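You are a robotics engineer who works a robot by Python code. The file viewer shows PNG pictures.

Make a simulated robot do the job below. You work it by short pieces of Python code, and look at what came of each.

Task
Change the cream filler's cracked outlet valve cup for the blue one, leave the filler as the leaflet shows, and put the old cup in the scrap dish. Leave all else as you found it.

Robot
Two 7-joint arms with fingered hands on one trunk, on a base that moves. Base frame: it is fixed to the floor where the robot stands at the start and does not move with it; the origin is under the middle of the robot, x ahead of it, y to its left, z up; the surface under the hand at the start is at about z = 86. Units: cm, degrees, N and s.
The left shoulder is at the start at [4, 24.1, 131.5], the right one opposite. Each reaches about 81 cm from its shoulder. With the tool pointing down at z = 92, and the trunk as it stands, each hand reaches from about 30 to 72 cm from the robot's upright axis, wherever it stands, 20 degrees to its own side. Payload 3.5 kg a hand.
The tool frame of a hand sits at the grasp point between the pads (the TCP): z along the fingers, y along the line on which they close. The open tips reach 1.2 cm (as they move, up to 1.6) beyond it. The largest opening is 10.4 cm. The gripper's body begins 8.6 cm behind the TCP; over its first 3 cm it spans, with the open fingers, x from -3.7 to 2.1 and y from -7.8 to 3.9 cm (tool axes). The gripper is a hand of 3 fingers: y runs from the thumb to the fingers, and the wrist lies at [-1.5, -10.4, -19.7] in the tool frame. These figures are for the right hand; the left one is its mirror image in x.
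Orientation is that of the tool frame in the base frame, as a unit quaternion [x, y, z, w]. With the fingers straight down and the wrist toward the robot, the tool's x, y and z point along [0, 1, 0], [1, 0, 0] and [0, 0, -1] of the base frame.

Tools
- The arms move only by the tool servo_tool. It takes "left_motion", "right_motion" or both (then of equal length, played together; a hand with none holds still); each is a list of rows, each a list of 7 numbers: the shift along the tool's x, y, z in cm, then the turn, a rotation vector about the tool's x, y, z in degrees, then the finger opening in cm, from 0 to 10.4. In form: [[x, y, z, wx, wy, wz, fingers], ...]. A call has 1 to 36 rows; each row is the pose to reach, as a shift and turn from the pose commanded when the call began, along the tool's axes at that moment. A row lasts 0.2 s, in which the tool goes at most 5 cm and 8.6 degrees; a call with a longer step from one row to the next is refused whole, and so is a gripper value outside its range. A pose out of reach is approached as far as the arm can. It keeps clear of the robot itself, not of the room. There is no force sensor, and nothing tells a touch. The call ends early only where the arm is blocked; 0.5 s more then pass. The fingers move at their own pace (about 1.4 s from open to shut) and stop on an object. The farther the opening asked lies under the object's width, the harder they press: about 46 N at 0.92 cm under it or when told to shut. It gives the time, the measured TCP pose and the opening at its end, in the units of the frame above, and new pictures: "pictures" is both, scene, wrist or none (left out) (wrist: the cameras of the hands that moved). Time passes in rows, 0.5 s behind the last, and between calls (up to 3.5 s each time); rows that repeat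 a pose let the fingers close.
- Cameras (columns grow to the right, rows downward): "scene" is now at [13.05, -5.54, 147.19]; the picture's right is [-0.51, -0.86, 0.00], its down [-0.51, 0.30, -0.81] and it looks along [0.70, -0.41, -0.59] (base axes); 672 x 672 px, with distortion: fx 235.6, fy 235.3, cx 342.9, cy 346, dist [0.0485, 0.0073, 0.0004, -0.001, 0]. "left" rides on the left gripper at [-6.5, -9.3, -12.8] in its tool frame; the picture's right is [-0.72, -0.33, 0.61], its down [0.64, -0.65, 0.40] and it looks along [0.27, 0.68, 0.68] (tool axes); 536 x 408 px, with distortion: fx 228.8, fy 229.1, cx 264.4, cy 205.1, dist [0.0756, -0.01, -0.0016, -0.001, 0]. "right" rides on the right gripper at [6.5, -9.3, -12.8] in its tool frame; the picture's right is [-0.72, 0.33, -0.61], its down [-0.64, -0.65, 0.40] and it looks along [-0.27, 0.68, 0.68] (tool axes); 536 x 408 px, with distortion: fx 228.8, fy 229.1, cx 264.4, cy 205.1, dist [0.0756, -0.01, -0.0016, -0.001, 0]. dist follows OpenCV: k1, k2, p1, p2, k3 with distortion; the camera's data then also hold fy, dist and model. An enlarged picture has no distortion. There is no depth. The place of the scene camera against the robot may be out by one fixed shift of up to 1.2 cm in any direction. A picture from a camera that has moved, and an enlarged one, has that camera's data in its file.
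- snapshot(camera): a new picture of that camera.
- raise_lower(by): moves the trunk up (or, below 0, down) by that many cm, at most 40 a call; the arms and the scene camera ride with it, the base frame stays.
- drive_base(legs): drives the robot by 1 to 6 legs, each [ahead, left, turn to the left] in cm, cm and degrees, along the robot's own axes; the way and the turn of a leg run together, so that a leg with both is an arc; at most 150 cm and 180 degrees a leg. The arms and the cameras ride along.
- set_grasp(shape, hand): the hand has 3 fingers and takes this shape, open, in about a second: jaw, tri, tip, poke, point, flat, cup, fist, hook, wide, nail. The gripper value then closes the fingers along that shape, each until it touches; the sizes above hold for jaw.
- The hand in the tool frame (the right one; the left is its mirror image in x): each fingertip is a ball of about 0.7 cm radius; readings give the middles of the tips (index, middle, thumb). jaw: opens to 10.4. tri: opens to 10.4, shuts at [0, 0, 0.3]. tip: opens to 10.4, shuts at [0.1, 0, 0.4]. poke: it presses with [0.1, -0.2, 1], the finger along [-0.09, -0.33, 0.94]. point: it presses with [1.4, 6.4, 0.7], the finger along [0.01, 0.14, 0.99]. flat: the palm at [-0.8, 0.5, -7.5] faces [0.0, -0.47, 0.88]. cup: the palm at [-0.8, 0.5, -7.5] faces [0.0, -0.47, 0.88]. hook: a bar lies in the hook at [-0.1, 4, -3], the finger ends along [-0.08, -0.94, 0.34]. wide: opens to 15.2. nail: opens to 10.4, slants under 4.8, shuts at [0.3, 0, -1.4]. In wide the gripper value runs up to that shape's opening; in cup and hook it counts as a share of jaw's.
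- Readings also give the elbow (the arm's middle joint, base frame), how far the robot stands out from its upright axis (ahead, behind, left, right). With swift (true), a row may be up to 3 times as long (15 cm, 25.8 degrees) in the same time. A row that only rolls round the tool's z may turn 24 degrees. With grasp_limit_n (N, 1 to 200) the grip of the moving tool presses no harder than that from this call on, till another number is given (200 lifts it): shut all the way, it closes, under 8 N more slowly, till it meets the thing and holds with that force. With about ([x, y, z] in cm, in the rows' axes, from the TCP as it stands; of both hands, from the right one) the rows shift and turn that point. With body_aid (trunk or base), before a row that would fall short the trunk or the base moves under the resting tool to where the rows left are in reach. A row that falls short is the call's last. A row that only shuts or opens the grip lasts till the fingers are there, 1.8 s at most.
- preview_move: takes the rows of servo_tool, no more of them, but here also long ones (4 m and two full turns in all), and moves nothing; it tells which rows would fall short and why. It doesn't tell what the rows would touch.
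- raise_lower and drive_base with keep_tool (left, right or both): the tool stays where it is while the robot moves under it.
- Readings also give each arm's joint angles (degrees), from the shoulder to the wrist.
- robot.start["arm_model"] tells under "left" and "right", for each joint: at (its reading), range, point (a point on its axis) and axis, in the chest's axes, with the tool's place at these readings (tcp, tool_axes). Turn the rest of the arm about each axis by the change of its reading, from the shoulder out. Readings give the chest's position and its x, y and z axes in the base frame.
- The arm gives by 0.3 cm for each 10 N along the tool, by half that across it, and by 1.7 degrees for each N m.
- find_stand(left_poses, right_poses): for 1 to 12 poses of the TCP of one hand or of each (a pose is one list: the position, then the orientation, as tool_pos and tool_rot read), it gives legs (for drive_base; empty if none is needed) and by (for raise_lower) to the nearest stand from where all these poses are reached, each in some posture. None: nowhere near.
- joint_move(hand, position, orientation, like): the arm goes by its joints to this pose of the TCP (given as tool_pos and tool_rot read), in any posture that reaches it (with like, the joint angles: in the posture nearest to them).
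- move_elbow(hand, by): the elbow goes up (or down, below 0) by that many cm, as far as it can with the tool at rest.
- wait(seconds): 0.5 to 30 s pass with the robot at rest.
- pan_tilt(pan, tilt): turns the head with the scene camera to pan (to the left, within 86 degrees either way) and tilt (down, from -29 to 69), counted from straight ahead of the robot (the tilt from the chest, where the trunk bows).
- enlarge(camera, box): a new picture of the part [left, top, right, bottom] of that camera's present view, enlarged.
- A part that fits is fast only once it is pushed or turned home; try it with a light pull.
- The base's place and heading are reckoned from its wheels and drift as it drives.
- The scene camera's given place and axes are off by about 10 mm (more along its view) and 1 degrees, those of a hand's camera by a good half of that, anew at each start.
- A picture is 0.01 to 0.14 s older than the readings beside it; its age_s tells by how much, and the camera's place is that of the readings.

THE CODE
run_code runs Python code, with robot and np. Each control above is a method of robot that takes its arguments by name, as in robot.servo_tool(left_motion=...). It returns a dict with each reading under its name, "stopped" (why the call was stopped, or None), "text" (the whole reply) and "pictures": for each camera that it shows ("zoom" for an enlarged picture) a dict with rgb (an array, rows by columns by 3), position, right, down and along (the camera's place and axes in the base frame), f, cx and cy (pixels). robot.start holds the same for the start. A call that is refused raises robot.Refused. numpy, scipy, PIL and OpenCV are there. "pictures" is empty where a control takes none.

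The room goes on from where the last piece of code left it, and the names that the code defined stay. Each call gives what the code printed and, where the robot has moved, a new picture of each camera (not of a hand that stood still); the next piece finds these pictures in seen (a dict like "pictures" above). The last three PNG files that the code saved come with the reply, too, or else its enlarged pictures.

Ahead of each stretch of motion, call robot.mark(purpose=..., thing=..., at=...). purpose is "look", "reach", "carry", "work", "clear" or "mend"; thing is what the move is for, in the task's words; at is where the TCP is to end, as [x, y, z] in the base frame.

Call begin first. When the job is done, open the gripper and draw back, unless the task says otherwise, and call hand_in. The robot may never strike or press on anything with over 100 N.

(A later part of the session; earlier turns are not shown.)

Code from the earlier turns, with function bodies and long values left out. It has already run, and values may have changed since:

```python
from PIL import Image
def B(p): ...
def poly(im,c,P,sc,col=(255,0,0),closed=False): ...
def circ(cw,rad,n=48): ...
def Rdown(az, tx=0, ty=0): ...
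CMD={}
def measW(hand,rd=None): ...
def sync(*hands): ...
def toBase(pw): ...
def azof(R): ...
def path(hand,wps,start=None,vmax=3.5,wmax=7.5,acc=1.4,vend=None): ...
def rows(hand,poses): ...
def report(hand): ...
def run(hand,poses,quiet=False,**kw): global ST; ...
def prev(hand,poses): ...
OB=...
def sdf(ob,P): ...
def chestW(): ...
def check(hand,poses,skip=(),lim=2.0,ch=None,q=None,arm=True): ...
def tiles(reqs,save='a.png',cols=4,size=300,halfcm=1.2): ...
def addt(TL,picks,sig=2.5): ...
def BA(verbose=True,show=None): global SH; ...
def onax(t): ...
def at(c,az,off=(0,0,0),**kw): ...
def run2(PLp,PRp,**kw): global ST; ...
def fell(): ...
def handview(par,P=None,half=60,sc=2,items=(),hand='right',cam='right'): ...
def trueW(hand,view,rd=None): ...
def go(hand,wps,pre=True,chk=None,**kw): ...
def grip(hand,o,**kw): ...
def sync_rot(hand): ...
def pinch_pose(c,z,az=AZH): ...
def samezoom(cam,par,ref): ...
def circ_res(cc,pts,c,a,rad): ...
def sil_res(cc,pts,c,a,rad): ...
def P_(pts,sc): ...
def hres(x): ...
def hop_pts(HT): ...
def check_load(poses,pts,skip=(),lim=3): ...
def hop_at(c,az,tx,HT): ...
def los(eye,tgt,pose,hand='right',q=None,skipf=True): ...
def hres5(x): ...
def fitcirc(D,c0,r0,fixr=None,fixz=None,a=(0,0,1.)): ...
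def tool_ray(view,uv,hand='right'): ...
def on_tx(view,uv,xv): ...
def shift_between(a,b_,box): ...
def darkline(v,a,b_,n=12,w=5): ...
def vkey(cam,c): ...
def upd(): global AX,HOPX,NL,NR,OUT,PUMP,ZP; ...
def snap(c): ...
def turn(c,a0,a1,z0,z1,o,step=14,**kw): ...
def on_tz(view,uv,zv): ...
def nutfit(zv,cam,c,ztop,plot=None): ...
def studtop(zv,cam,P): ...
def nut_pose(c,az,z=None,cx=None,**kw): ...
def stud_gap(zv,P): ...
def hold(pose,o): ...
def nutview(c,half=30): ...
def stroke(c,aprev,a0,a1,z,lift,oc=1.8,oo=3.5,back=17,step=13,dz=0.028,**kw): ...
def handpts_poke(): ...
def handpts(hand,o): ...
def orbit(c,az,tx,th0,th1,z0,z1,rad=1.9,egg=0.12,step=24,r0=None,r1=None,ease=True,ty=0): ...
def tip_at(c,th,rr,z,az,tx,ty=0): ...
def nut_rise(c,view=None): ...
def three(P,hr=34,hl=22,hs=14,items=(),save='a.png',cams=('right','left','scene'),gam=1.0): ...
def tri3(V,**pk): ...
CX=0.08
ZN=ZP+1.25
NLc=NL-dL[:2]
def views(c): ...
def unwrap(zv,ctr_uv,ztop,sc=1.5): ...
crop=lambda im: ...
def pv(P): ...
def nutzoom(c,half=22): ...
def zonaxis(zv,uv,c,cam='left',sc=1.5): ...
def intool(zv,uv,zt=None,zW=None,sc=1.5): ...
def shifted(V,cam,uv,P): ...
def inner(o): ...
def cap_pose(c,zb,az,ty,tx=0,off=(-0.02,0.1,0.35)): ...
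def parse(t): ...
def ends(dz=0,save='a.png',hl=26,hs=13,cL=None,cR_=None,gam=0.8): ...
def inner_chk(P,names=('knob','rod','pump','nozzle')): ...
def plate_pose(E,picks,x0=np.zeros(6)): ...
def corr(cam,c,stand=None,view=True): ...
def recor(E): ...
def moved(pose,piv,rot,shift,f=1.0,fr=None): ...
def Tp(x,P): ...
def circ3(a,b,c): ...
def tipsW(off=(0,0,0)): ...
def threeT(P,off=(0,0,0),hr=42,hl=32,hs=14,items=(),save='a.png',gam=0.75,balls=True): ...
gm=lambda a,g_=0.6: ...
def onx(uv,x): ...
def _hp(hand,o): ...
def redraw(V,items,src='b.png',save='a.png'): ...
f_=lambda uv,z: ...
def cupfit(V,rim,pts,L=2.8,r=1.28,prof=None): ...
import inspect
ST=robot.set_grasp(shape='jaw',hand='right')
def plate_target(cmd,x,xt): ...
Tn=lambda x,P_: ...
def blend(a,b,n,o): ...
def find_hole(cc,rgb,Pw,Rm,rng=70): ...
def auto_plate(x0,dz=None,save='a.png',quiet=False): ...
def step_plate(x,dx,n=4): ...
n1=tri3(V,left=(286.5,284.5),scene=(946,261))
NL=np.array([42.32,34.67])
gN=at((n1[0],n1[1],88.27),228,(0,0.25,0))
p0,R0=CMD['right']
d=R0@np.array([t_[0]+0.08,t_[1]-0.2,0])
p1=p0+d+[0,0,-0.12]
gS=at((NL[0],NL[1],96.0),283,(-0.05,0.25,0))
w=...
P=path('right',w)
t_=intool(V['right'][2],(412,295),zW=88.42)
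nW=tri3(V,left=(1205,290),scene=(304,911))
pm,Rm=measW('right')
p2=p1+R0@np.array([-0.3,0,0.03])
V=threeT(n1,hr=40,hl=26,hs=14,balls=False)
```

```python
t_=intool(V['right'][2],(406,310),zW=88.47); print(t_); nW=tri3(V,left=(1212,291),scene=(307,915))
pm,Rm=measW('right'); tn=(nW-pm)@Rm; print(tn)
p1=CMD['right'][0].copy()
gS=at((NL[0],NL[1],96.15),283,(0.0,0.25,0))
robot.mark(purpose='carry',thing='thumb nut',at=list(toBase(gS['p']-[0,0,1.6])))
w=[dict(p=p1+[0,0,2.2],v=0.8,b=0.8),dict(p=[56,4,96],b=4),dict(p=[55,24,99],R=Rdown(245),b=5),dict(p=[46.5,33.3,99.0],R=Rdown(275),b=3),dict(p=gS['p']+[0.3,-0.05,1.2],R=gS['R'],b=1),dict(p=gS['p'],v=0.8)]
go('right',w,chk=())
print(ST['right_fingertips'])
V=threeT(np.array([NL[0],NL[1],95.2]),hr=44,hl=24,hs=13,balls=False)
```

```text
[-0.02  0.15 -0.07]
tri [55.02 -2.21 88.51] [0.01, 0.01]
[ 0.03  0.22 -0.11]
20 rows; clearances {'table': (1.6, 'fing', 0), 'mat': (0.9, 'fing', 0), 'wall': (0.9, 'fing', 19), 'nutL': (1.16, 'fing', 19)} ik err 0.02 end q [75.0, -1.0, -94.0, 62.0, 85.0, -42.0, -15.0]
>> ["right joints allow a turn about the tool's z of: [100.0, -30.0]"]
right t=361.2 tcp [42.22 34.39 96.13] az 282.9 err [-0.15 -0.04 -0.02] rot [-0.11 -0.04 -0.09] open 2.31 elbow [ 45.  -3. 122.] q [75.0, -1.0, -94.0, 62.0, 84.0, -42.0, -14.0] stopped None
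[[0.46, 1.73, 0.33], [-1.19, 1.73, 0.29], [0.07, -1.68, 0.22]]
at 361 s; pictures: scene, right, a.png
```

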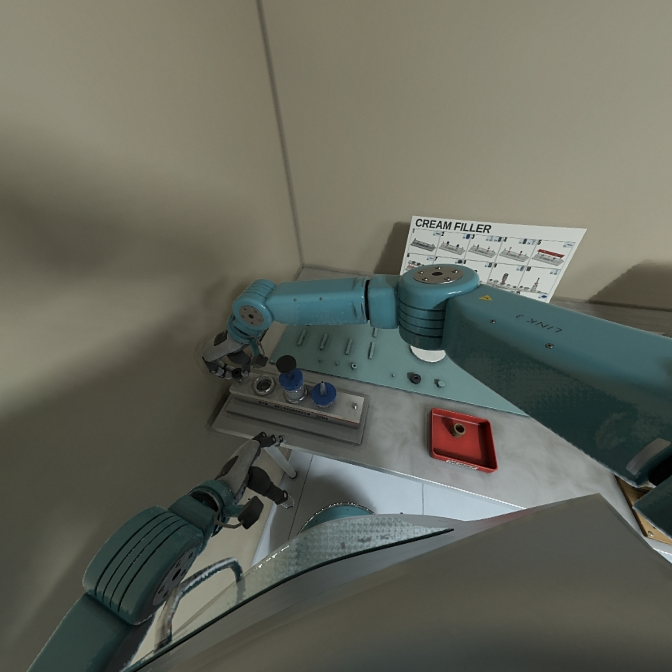

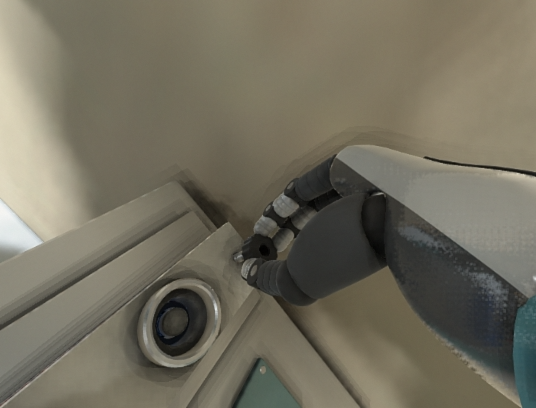

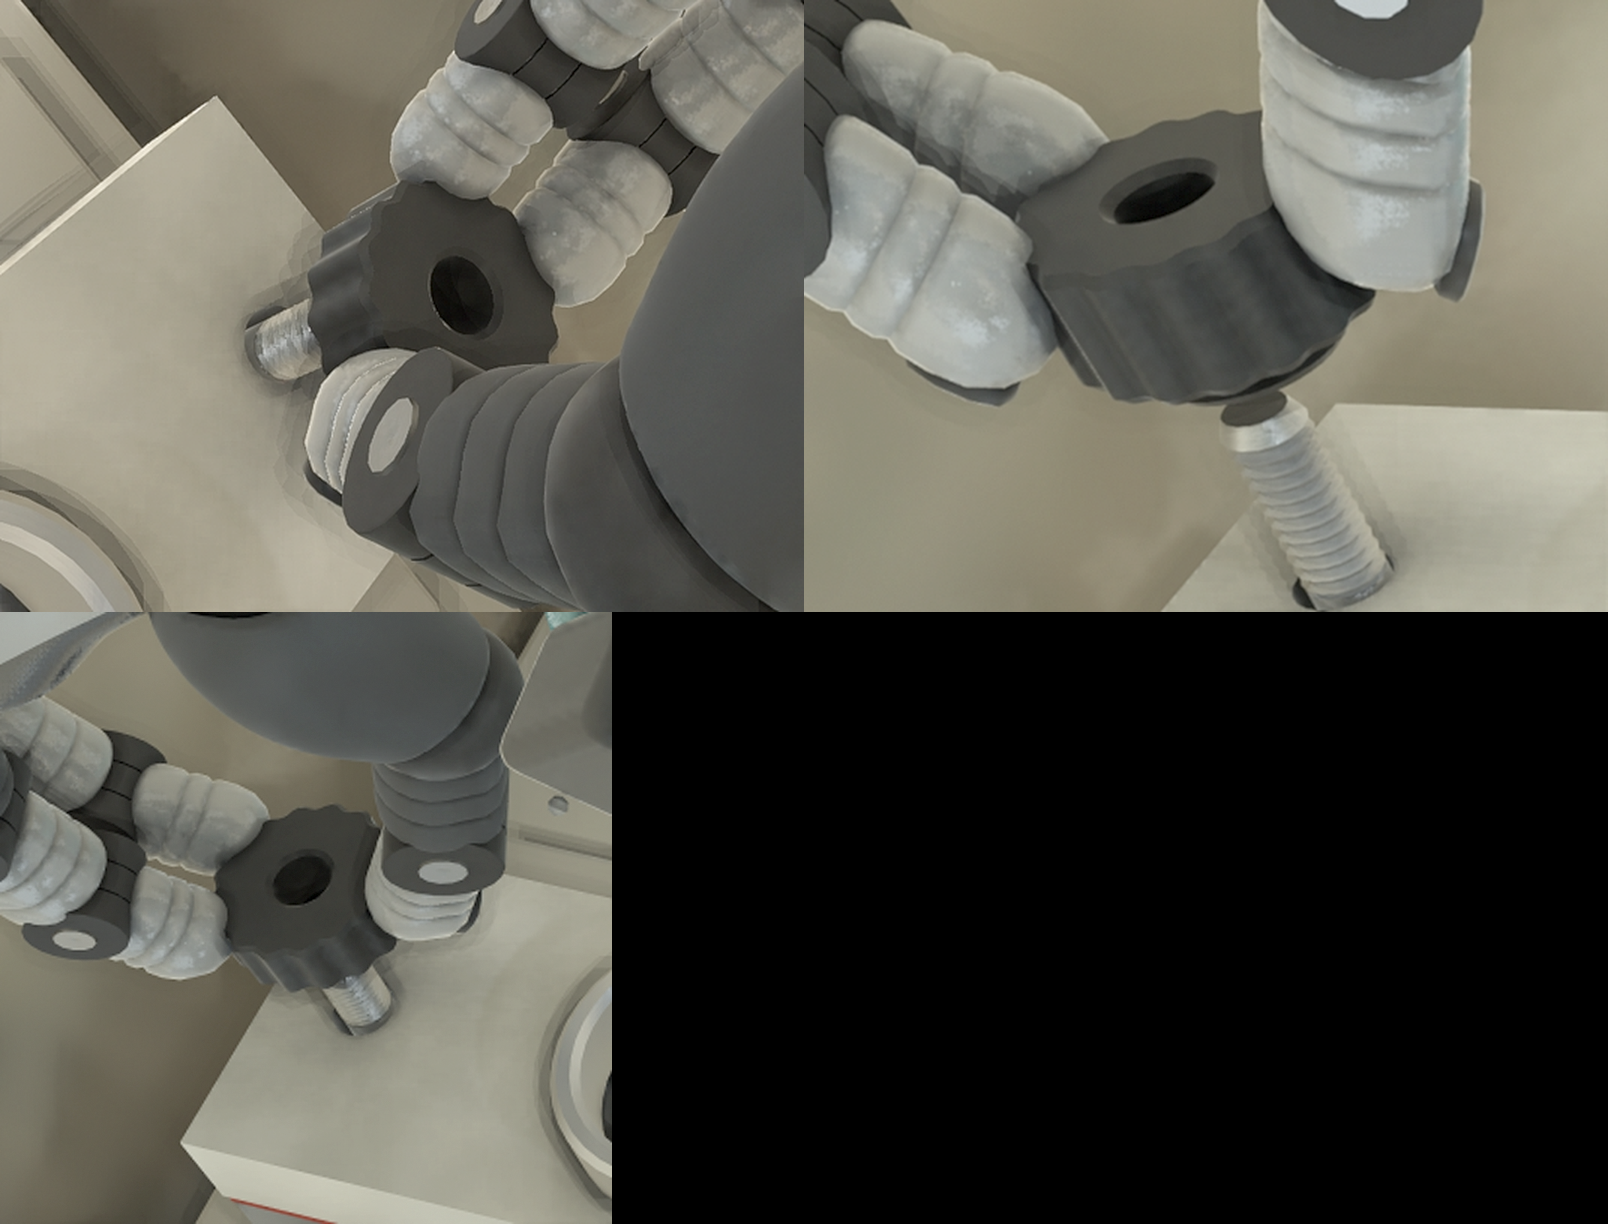

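```python
nW=tri3(V,left=(1159,191),scene=(302,878)); print('offset',nW[:2]-NL)
pm,Rm=measW('right'); print((nW-pm)@Rm, intool(V['right'][2],(466,293),zW=nW[2]))
import shutil; shutil.copy('a.png','/tmp/src.png')
redraw({k:V[k] for k in ('left','scene')},[(nW,[(0.5,0),(1.36,0),(1.36,-1.05),(1.1,-1.32)])],src='/tmp/src.png',save='a.png')
```

```text
tri [42.59 34.66 96.06] [0.03, 0.03]
offset [ 0.27 -0.01]
[-0.42  0.19  0.07] [-0.35  0.36  0.07]
at 361 s; pictures: src.png, a.png
```

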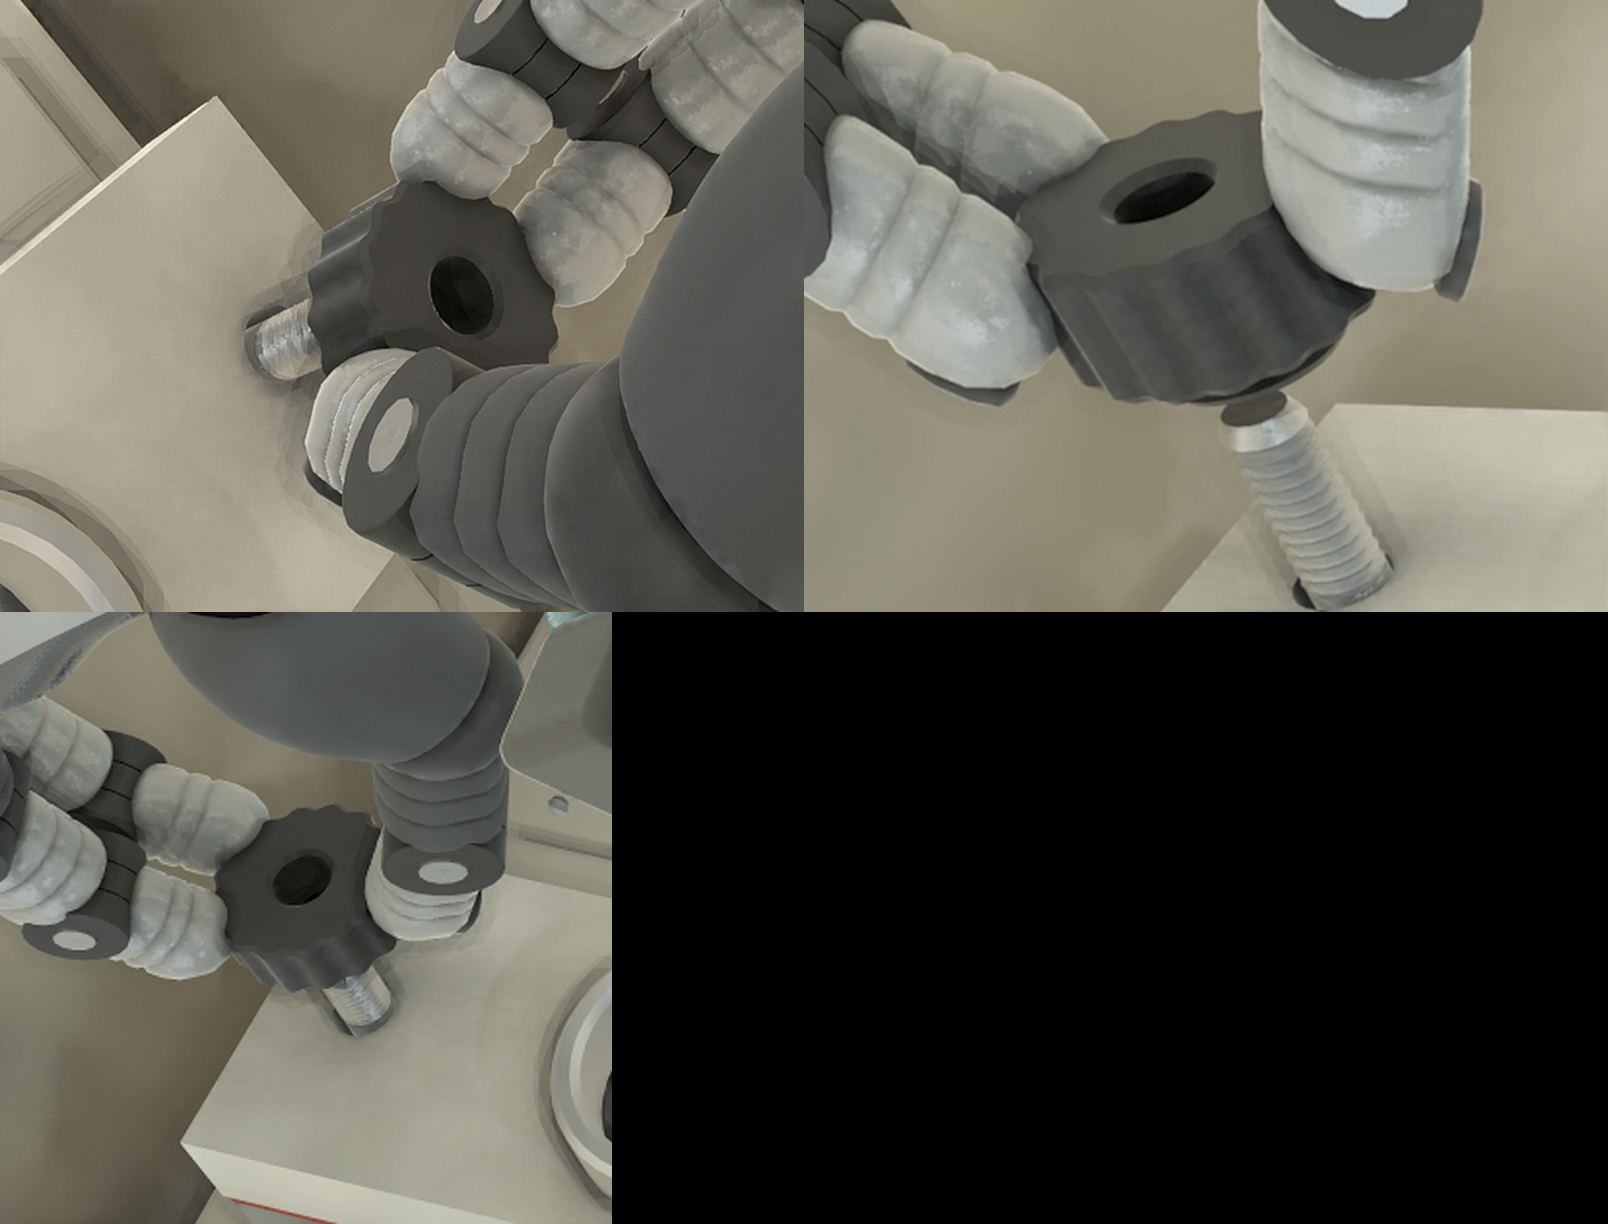

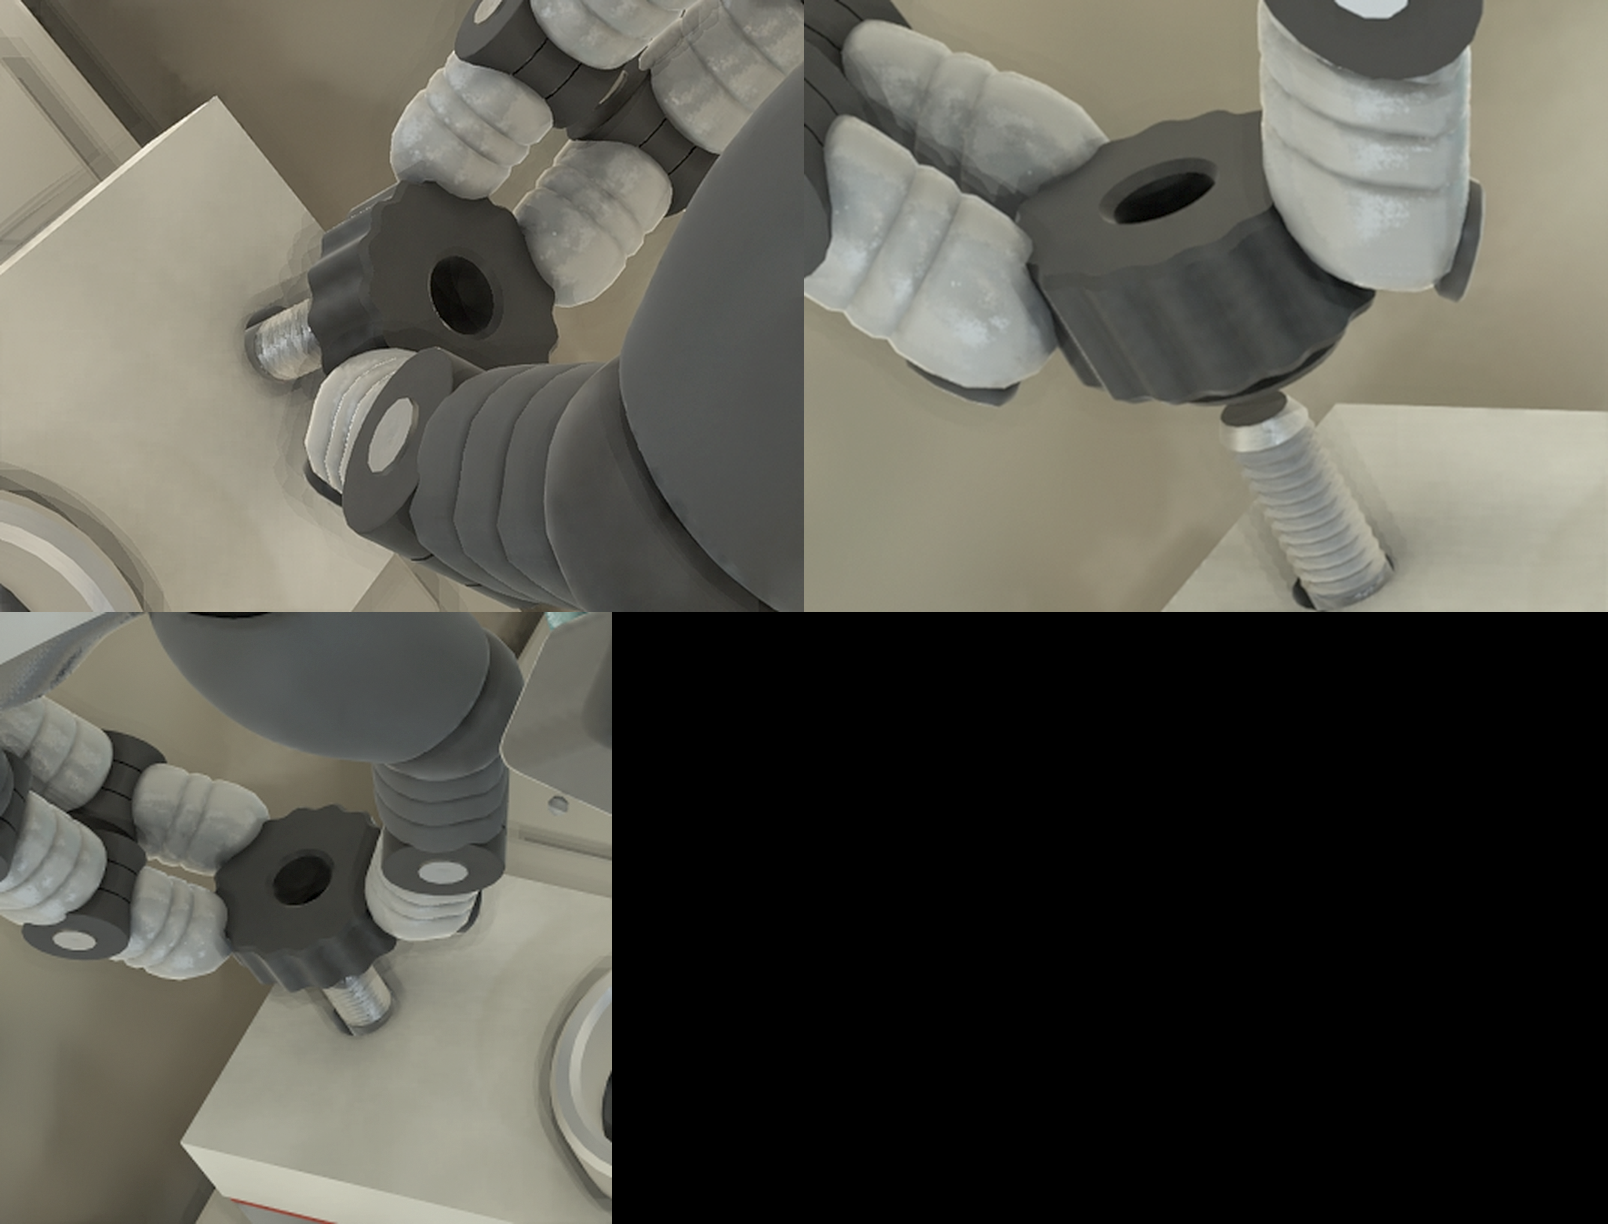

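```python
SRC=np.array(Image.open('/tmp/src.png'))
def nutdraw(V,top,ax=(0,0,-1),src=None,save='a.png'):
    im=(SRC if src is None else src).copy(); ax=np.array(ax,float); ax/=np.linalg.norm(ax); e1=np.cross(ax,[0,1,0]); e1/=np.linalg.norm(e1); e2=np.cross(ax,e1); t=np.linspace(0,2*np.pi,60)
    for cam,o,sc in (('right',(0,0),1.5),('left',(804,0),1.5),('scene',(0,612),612/672)):
        sub=np.ascontiguousarray(im[o[1]:o[1]+612,o[0]:o[0]+804])
        for r_,h in ((0.5,0),(1.33,0.02),(1.36,1.05),(1.1,1.32)):
            poly(sub,V[cam][0],top+ax*h+r_*(np.outer(np.cos(t),e1)+np.outer(np.sin(t),e2)),sc,(255,0,0))
        im[o[1]:o[1]+612,o[0]:o[0]+804]=sub
    Image.fromarray(im).save(save)
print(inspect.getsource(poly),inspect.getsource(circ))
V2=shifted(V,'right',(466,293),nW)
nutdraw(V2,nW)
```

```text
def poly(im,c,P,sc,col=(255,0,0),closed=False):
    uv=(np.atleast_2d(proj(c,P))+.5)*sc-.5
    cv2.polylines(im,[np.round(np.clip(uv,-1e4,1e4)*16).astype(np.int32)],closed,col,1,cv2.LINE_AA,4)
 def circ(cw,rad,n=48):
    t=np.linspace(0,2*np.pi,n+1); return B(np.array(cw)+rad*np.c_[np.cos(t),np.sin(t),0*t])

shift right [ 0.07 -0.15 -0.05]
at 361 s; pictures: a.png
```

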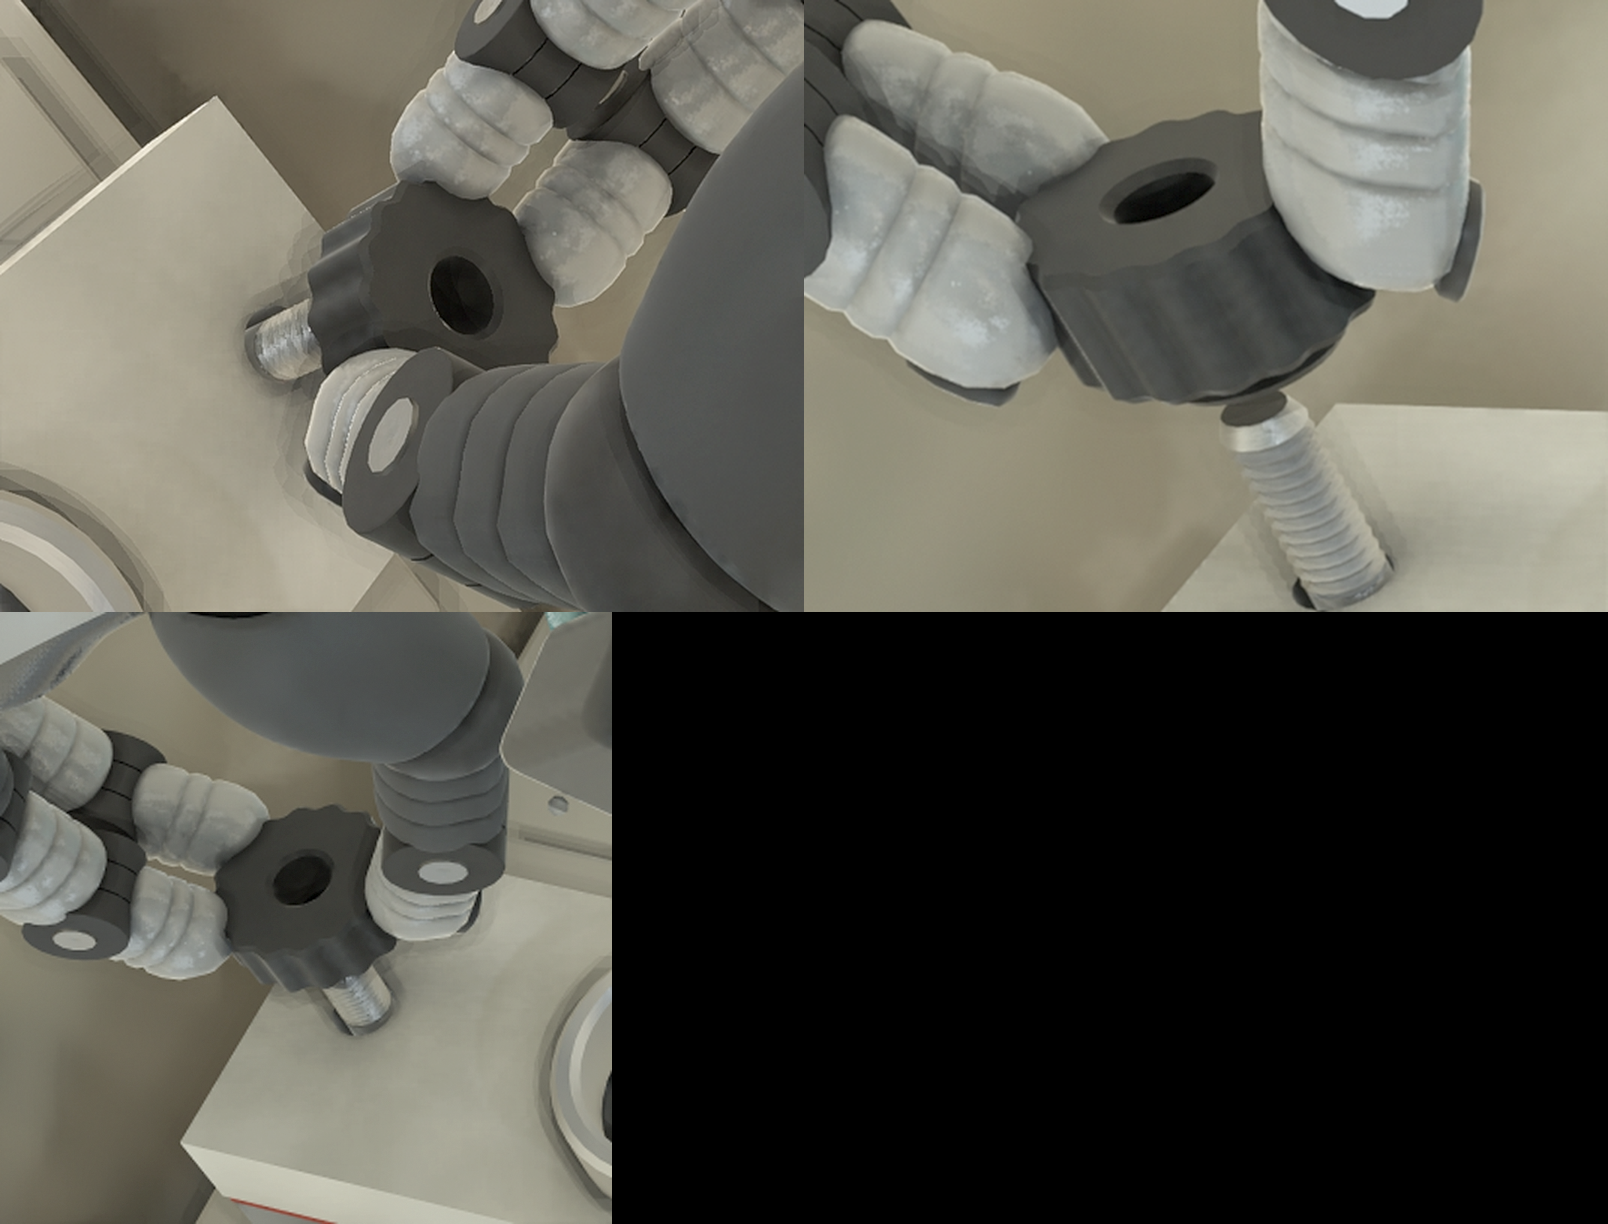

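```python
def nutdraw(V,top,ax=(0,0,-1),src=None,save='a.png'):
    im=(SRC if src is None else src).copy(); ax=np.array(ax,float); ax/=np.linalg.norm(ax); e1=np.cross(ax,[0,1,0]); e1/=np.linalg.norm(e1); e2=np.cross(ax,e1); t=np.linspace(0,2*np.pi,60)
    for cam,o,sc in (('right',(0,0),1.5),('left',(804,0),1.5),('scene',(0,612),612/672)):
        sub=np.ascontiguousarray(im[o[1]:o[1]+612,o[0]:o[0]+804])
        for r_,h in ((0.5,0),(1.33,0.02),(1.36,1.05),(1.1,1.32)):
            poly(sub,V[cam][0],B(top+ax*h+r_*(np.outer(np.cos(t),e1)+np.outer(np.sin(t),e2))),sc,(255,0,0))
        im[o[1]:o[1]+612,o[0]:o[0]+804]=sub
    Image.fromarray(im).save(save)
nutdraw(V2,nW)
```

```text
at 361 s; pictures: a.png
```

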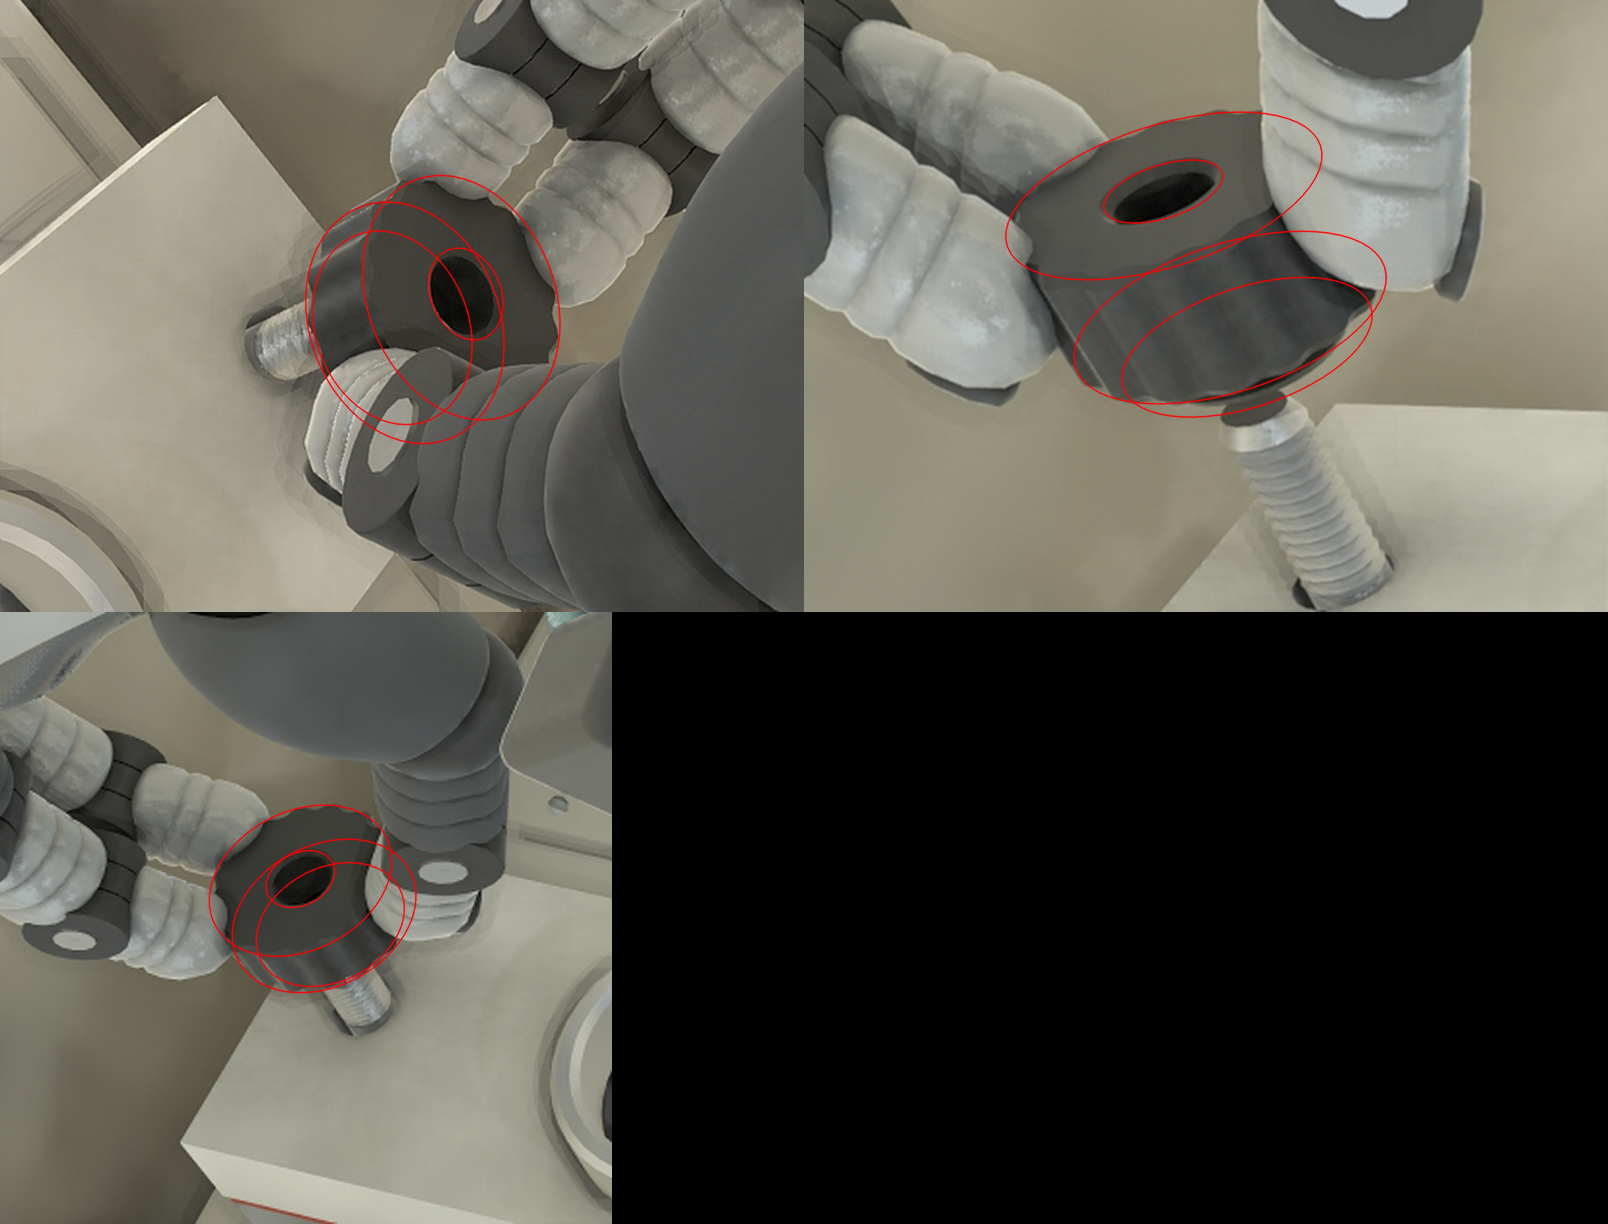

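```python
p0,R0=CMD['right']; p0=p0.copy()
go('right',[dict(p=p0+[-0.29,0.01,-0.2],b=0.08,v=0.2),dict(p=p0+[-0.29,0.01,-1.45],v=0.3)],pre=False)
print(ST['right_fingertips'])
V=threeT(np.array([NL[0],NL[1],94.2]),hr=44,hl=24,hs=13,balls=False)
```

```text
>> ["right joints allow a turn about the tool's z of: [0.0, -30.0]"]
right t=362.7 tcp [42.04 34.47 94.52] az 282.9 err [-0.04  0.03 -0.18] rot [-0.11 -0.04 -0.09] open 2.31 elbow [ 44.  -2. 121.] q [73.0, -1.0, -94.0, 61.0, 83.0, -41.0, -15.0] stopped None
[[0.46, 1.73, 0.33], [-1.06, 1.7, 0.29], [0.07, -1.68, 0.22]]
at 363 s; pictures: scene, right, a.png
```

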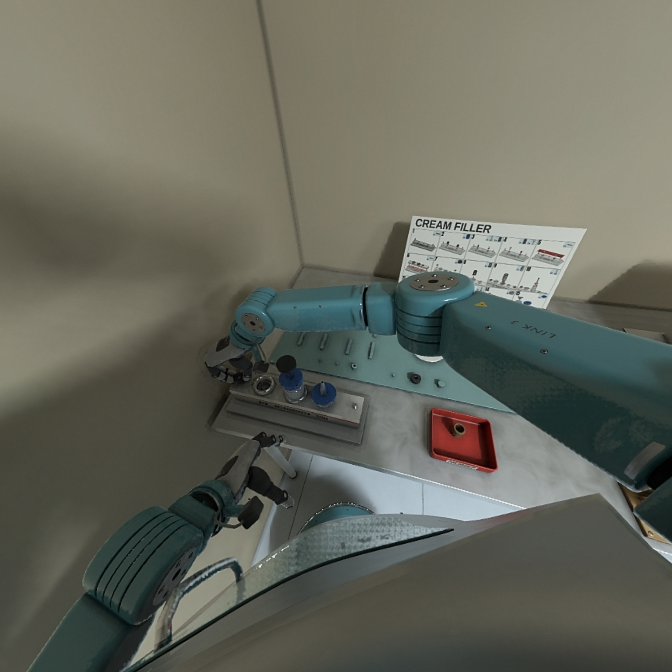

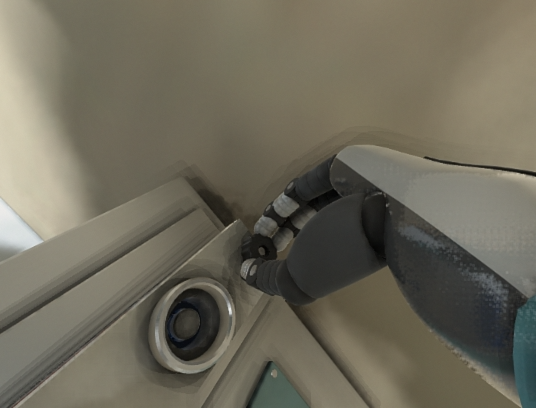

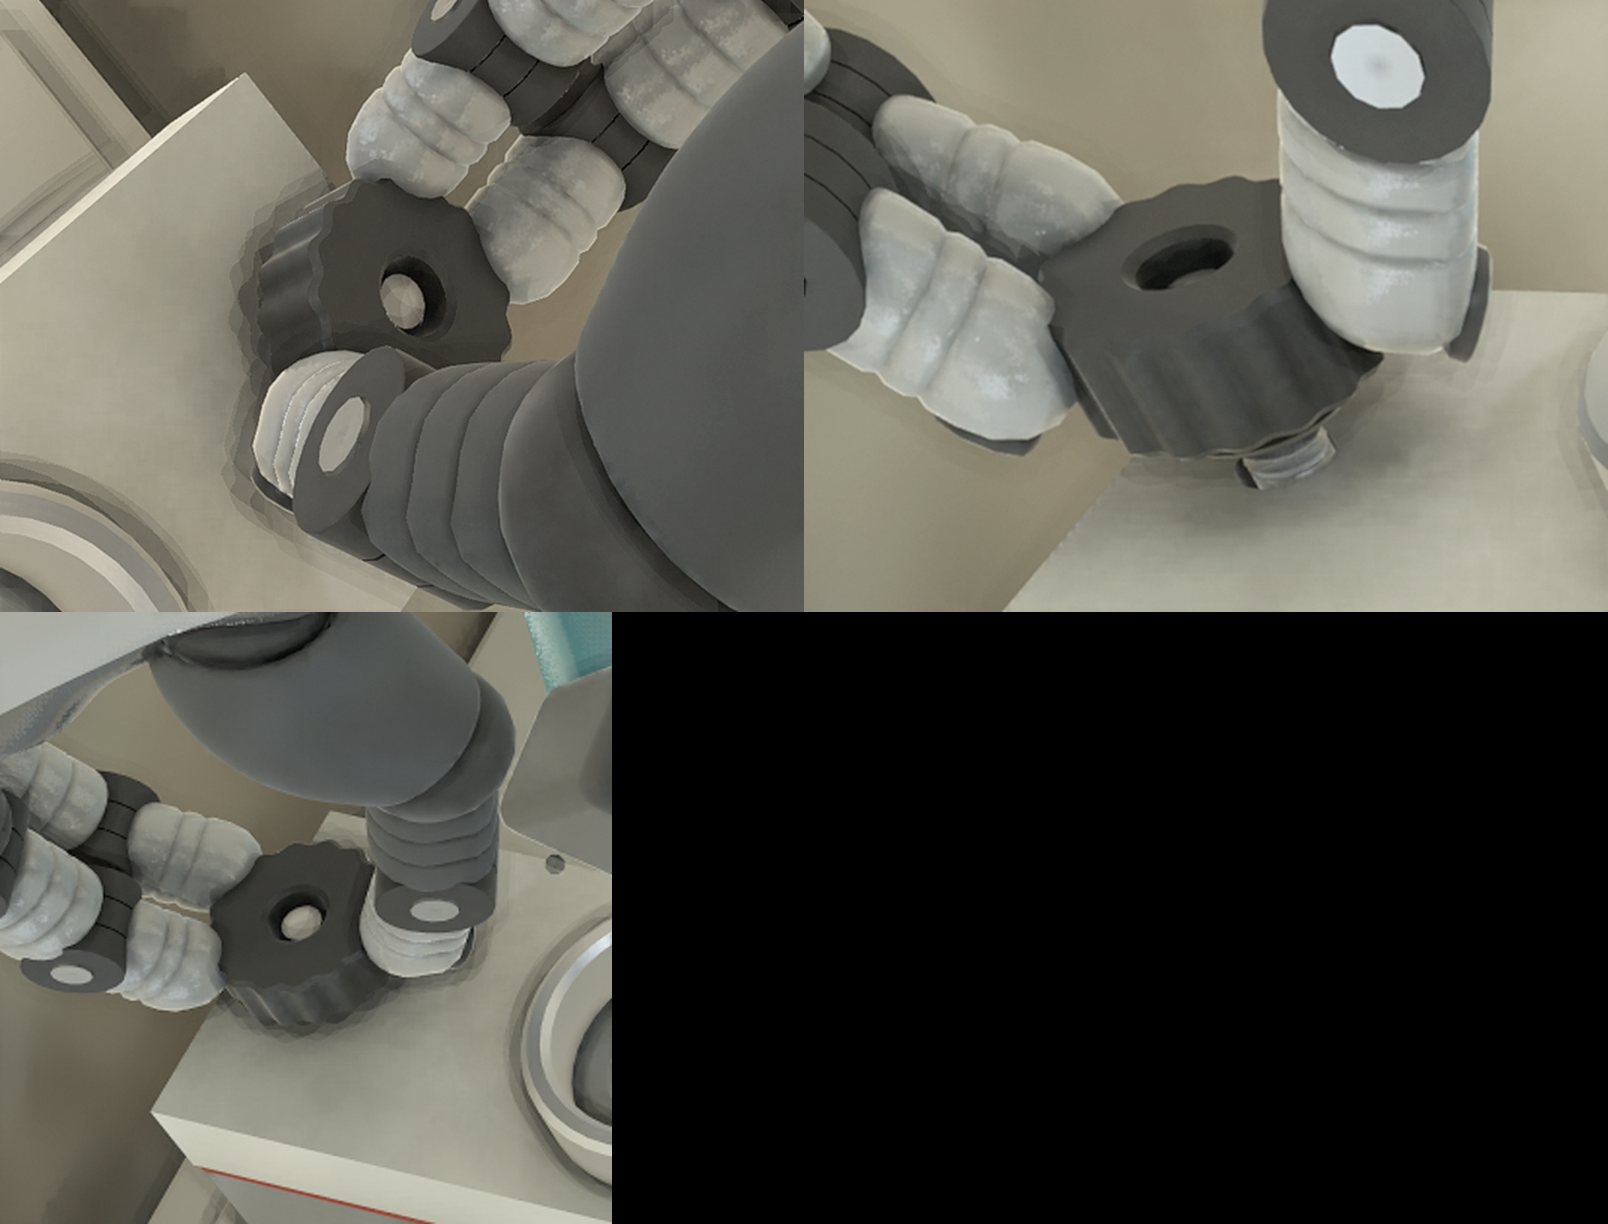

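```python
nW=tri3(V,left=(1180,258),scene=(297,916))
p0,R0=CMD['right']; offN=np.array([-0.3,0.22,0]); cc_=p0+R0@offN; print(cc_)
def turn2(c,off,a0,a1,z0,z1,o,step=13,c1=None):
    n=int(np.ceil(abs(a1-a0)/step)); t=np.arange(1,n+1)/n; t=0.65*t+0.35*(1-np.cos(np.pi*t))/2; c=np.array(c[:2]); c1=c if c1 is None else np.array(c1[:2])
    out=[]
    for s_ in t:
        cs=c+(c1-c)*s_; w=at((cs[0],cs[1],z0+(z1-z0)*s_),a0+(a1-a0)*s_,off); out.append((w['p'],w['R'],o))
    return out
P=[(p0+[0,0,-0.15],R0,1.85)]+turn2(cc_,offN,283,205,p0[2]-0.15,p0[2]-0.2,1.85,step=11,c1=(cc_[:2]+NLc)/2)
check('right',P,skip=('nutL',)); pv(P)
```

```text
tri [42.22 34.58 94.66] [0.02, 0.02]
[42.33 34.72 94.7 ]
9 rows; clearances {'neck': (1.05, 'thumb', 1), 'knob': (1.58, 'cam', 0), 'body': (0.78, 'fing', 8), 'wall': (0.89, 'fing', 0)} ik err 0.02 end q [69.0, -14.0, -95.0, 63.0, 31.0, -79.0, 90.0]
every row is in reach
right fingertips at the last pose, as now bent (base frame): [[69.4, 3.4, 94.1], [69.5, 1.7, 94.1], [66.0, 2.7, 94.2]]
at 363 s; pictures: scene
```

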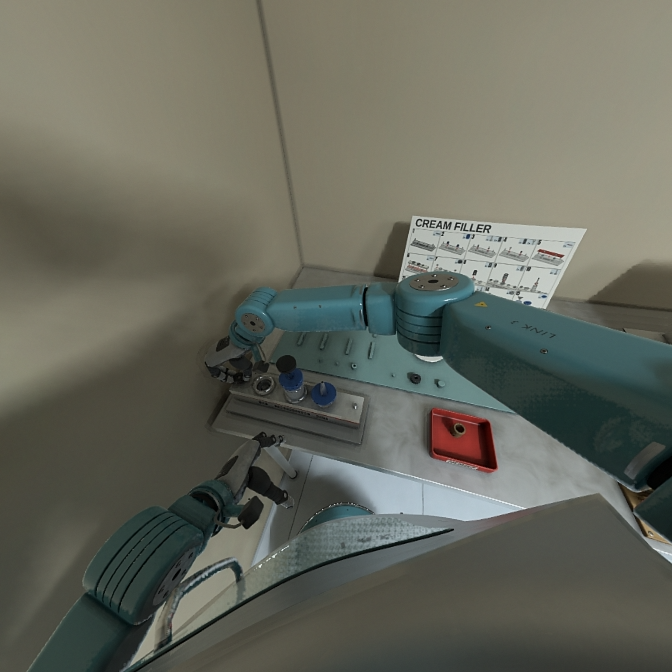

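```python
robot.mark(purpose='work',thing='thumb nut',at=list(toBase(np.array([42.3,34.6,94.4]))))
c2=cc_[:2]+[0.04,0.02]
P=[(p0+[0.04,0.02,-0.14],R0,1.85),(p0+[0.04,0.02,-0.26],R0,1.85)]+turn2(c2,offN,283,206,p0[2]-0.27,p0[2]-0.33,1.85,step=11,c1=[42.31,34.63])
run('right',P)
print(ST['right_fingertips'])
V=threeT(np.array([NL[0],NL[1],94.2]),hr=44,hl=24,hs=13,balls=False)
```

```text
>> ["right joints allow a turn about the tool's z of: [20.0, -100.0]"]
right t=365.1 tcp [41.91 34.78 94.61] az 206.1 err [-0.07 -0.02  0.24] rot [ 0.03 -0.25  0.12] open 2.1 elbow [ 39.   2. 118.] q [65.0, -14.0, -89.0, 64.0, 24.0, -80.0, 85.0] stopped None
[[0.59, 1.6, 0.26], [-1.19, 1.69, 0.25], [-0.11, -1.79, 0.35]]
at 365 s; pictures: scene, right, a.png
```

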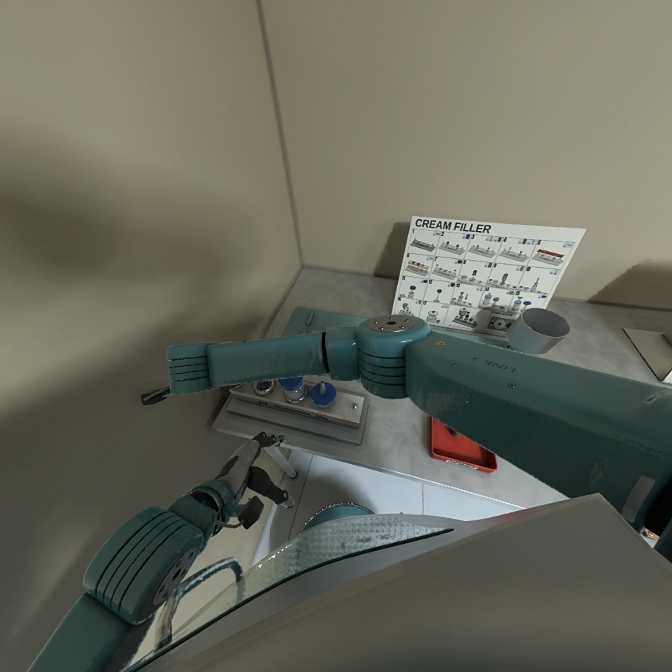

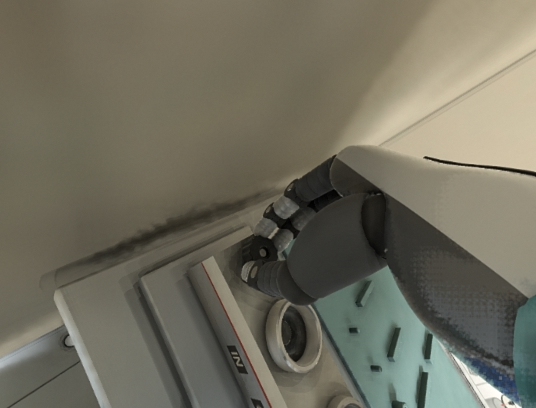

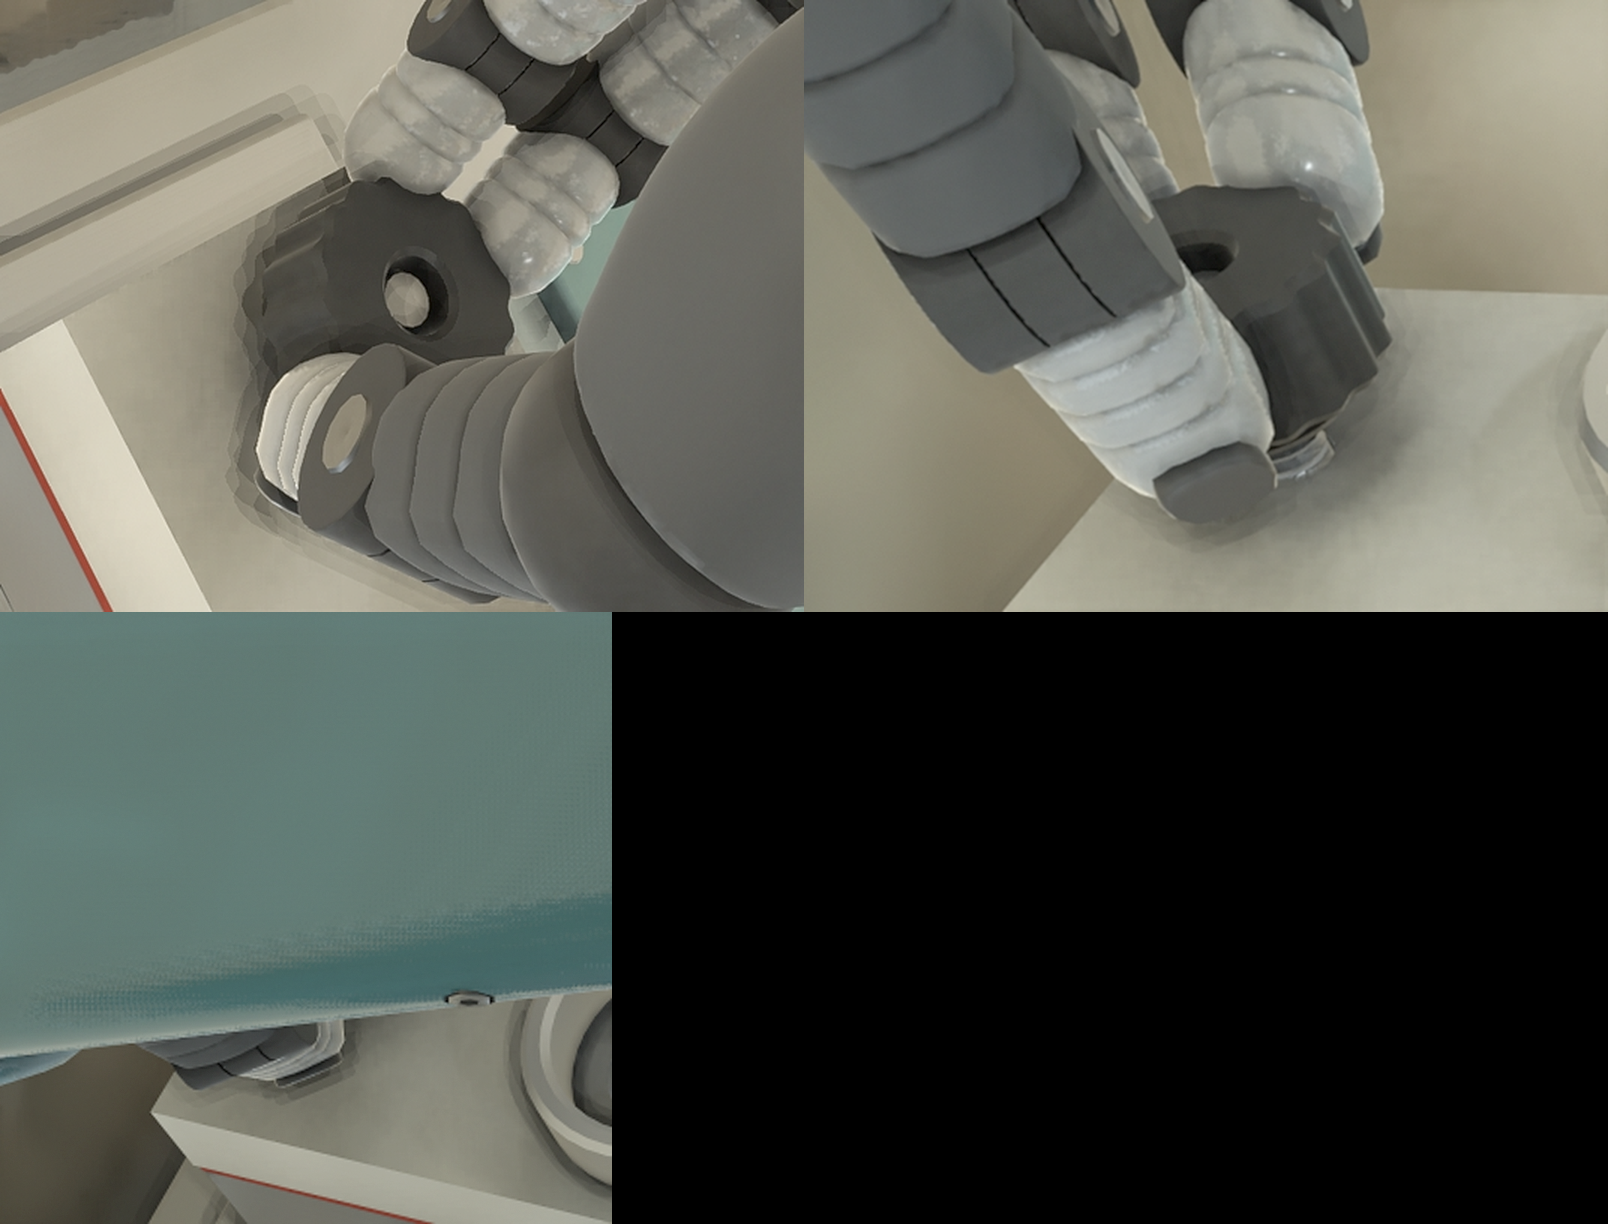

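```python
p0,R0=CMD['right']; p0=p0.copy()
run('right',[(p0+[0,0,0.3],R0,1.85),(p0+[0,0,0.6],R0,1.85)])
print(ST['right_fingertips'])
V=threeT(np.array([NL[0],NL[1],94.2]),hr=44,hl=24,hs=13,balls=False)
Image.open('a.png').crop((0,0,1608,612)).save('a.png')
```

```text
>> ["right joints allow a turn about the tool's z of: [20.0, -100.0]"]
right t=366.0 tcp [41.93 34.68 94.74] az 206.0 err [-0.05 -0.12 -0.23] rot [-0.26 -0.39 -0.04] open 2.15 elbow [ 39.   2. 118.] q [65.0, -14.0, -89.0, 64.0, 25.0, -81.0, 85.0] stopped None
[[0.69, 1.69, 0.47], [-1.05, 1.8, 0.3], [-0.01, -1.69, 0.31]]
at 366 s; pictures: scene, a.png
```

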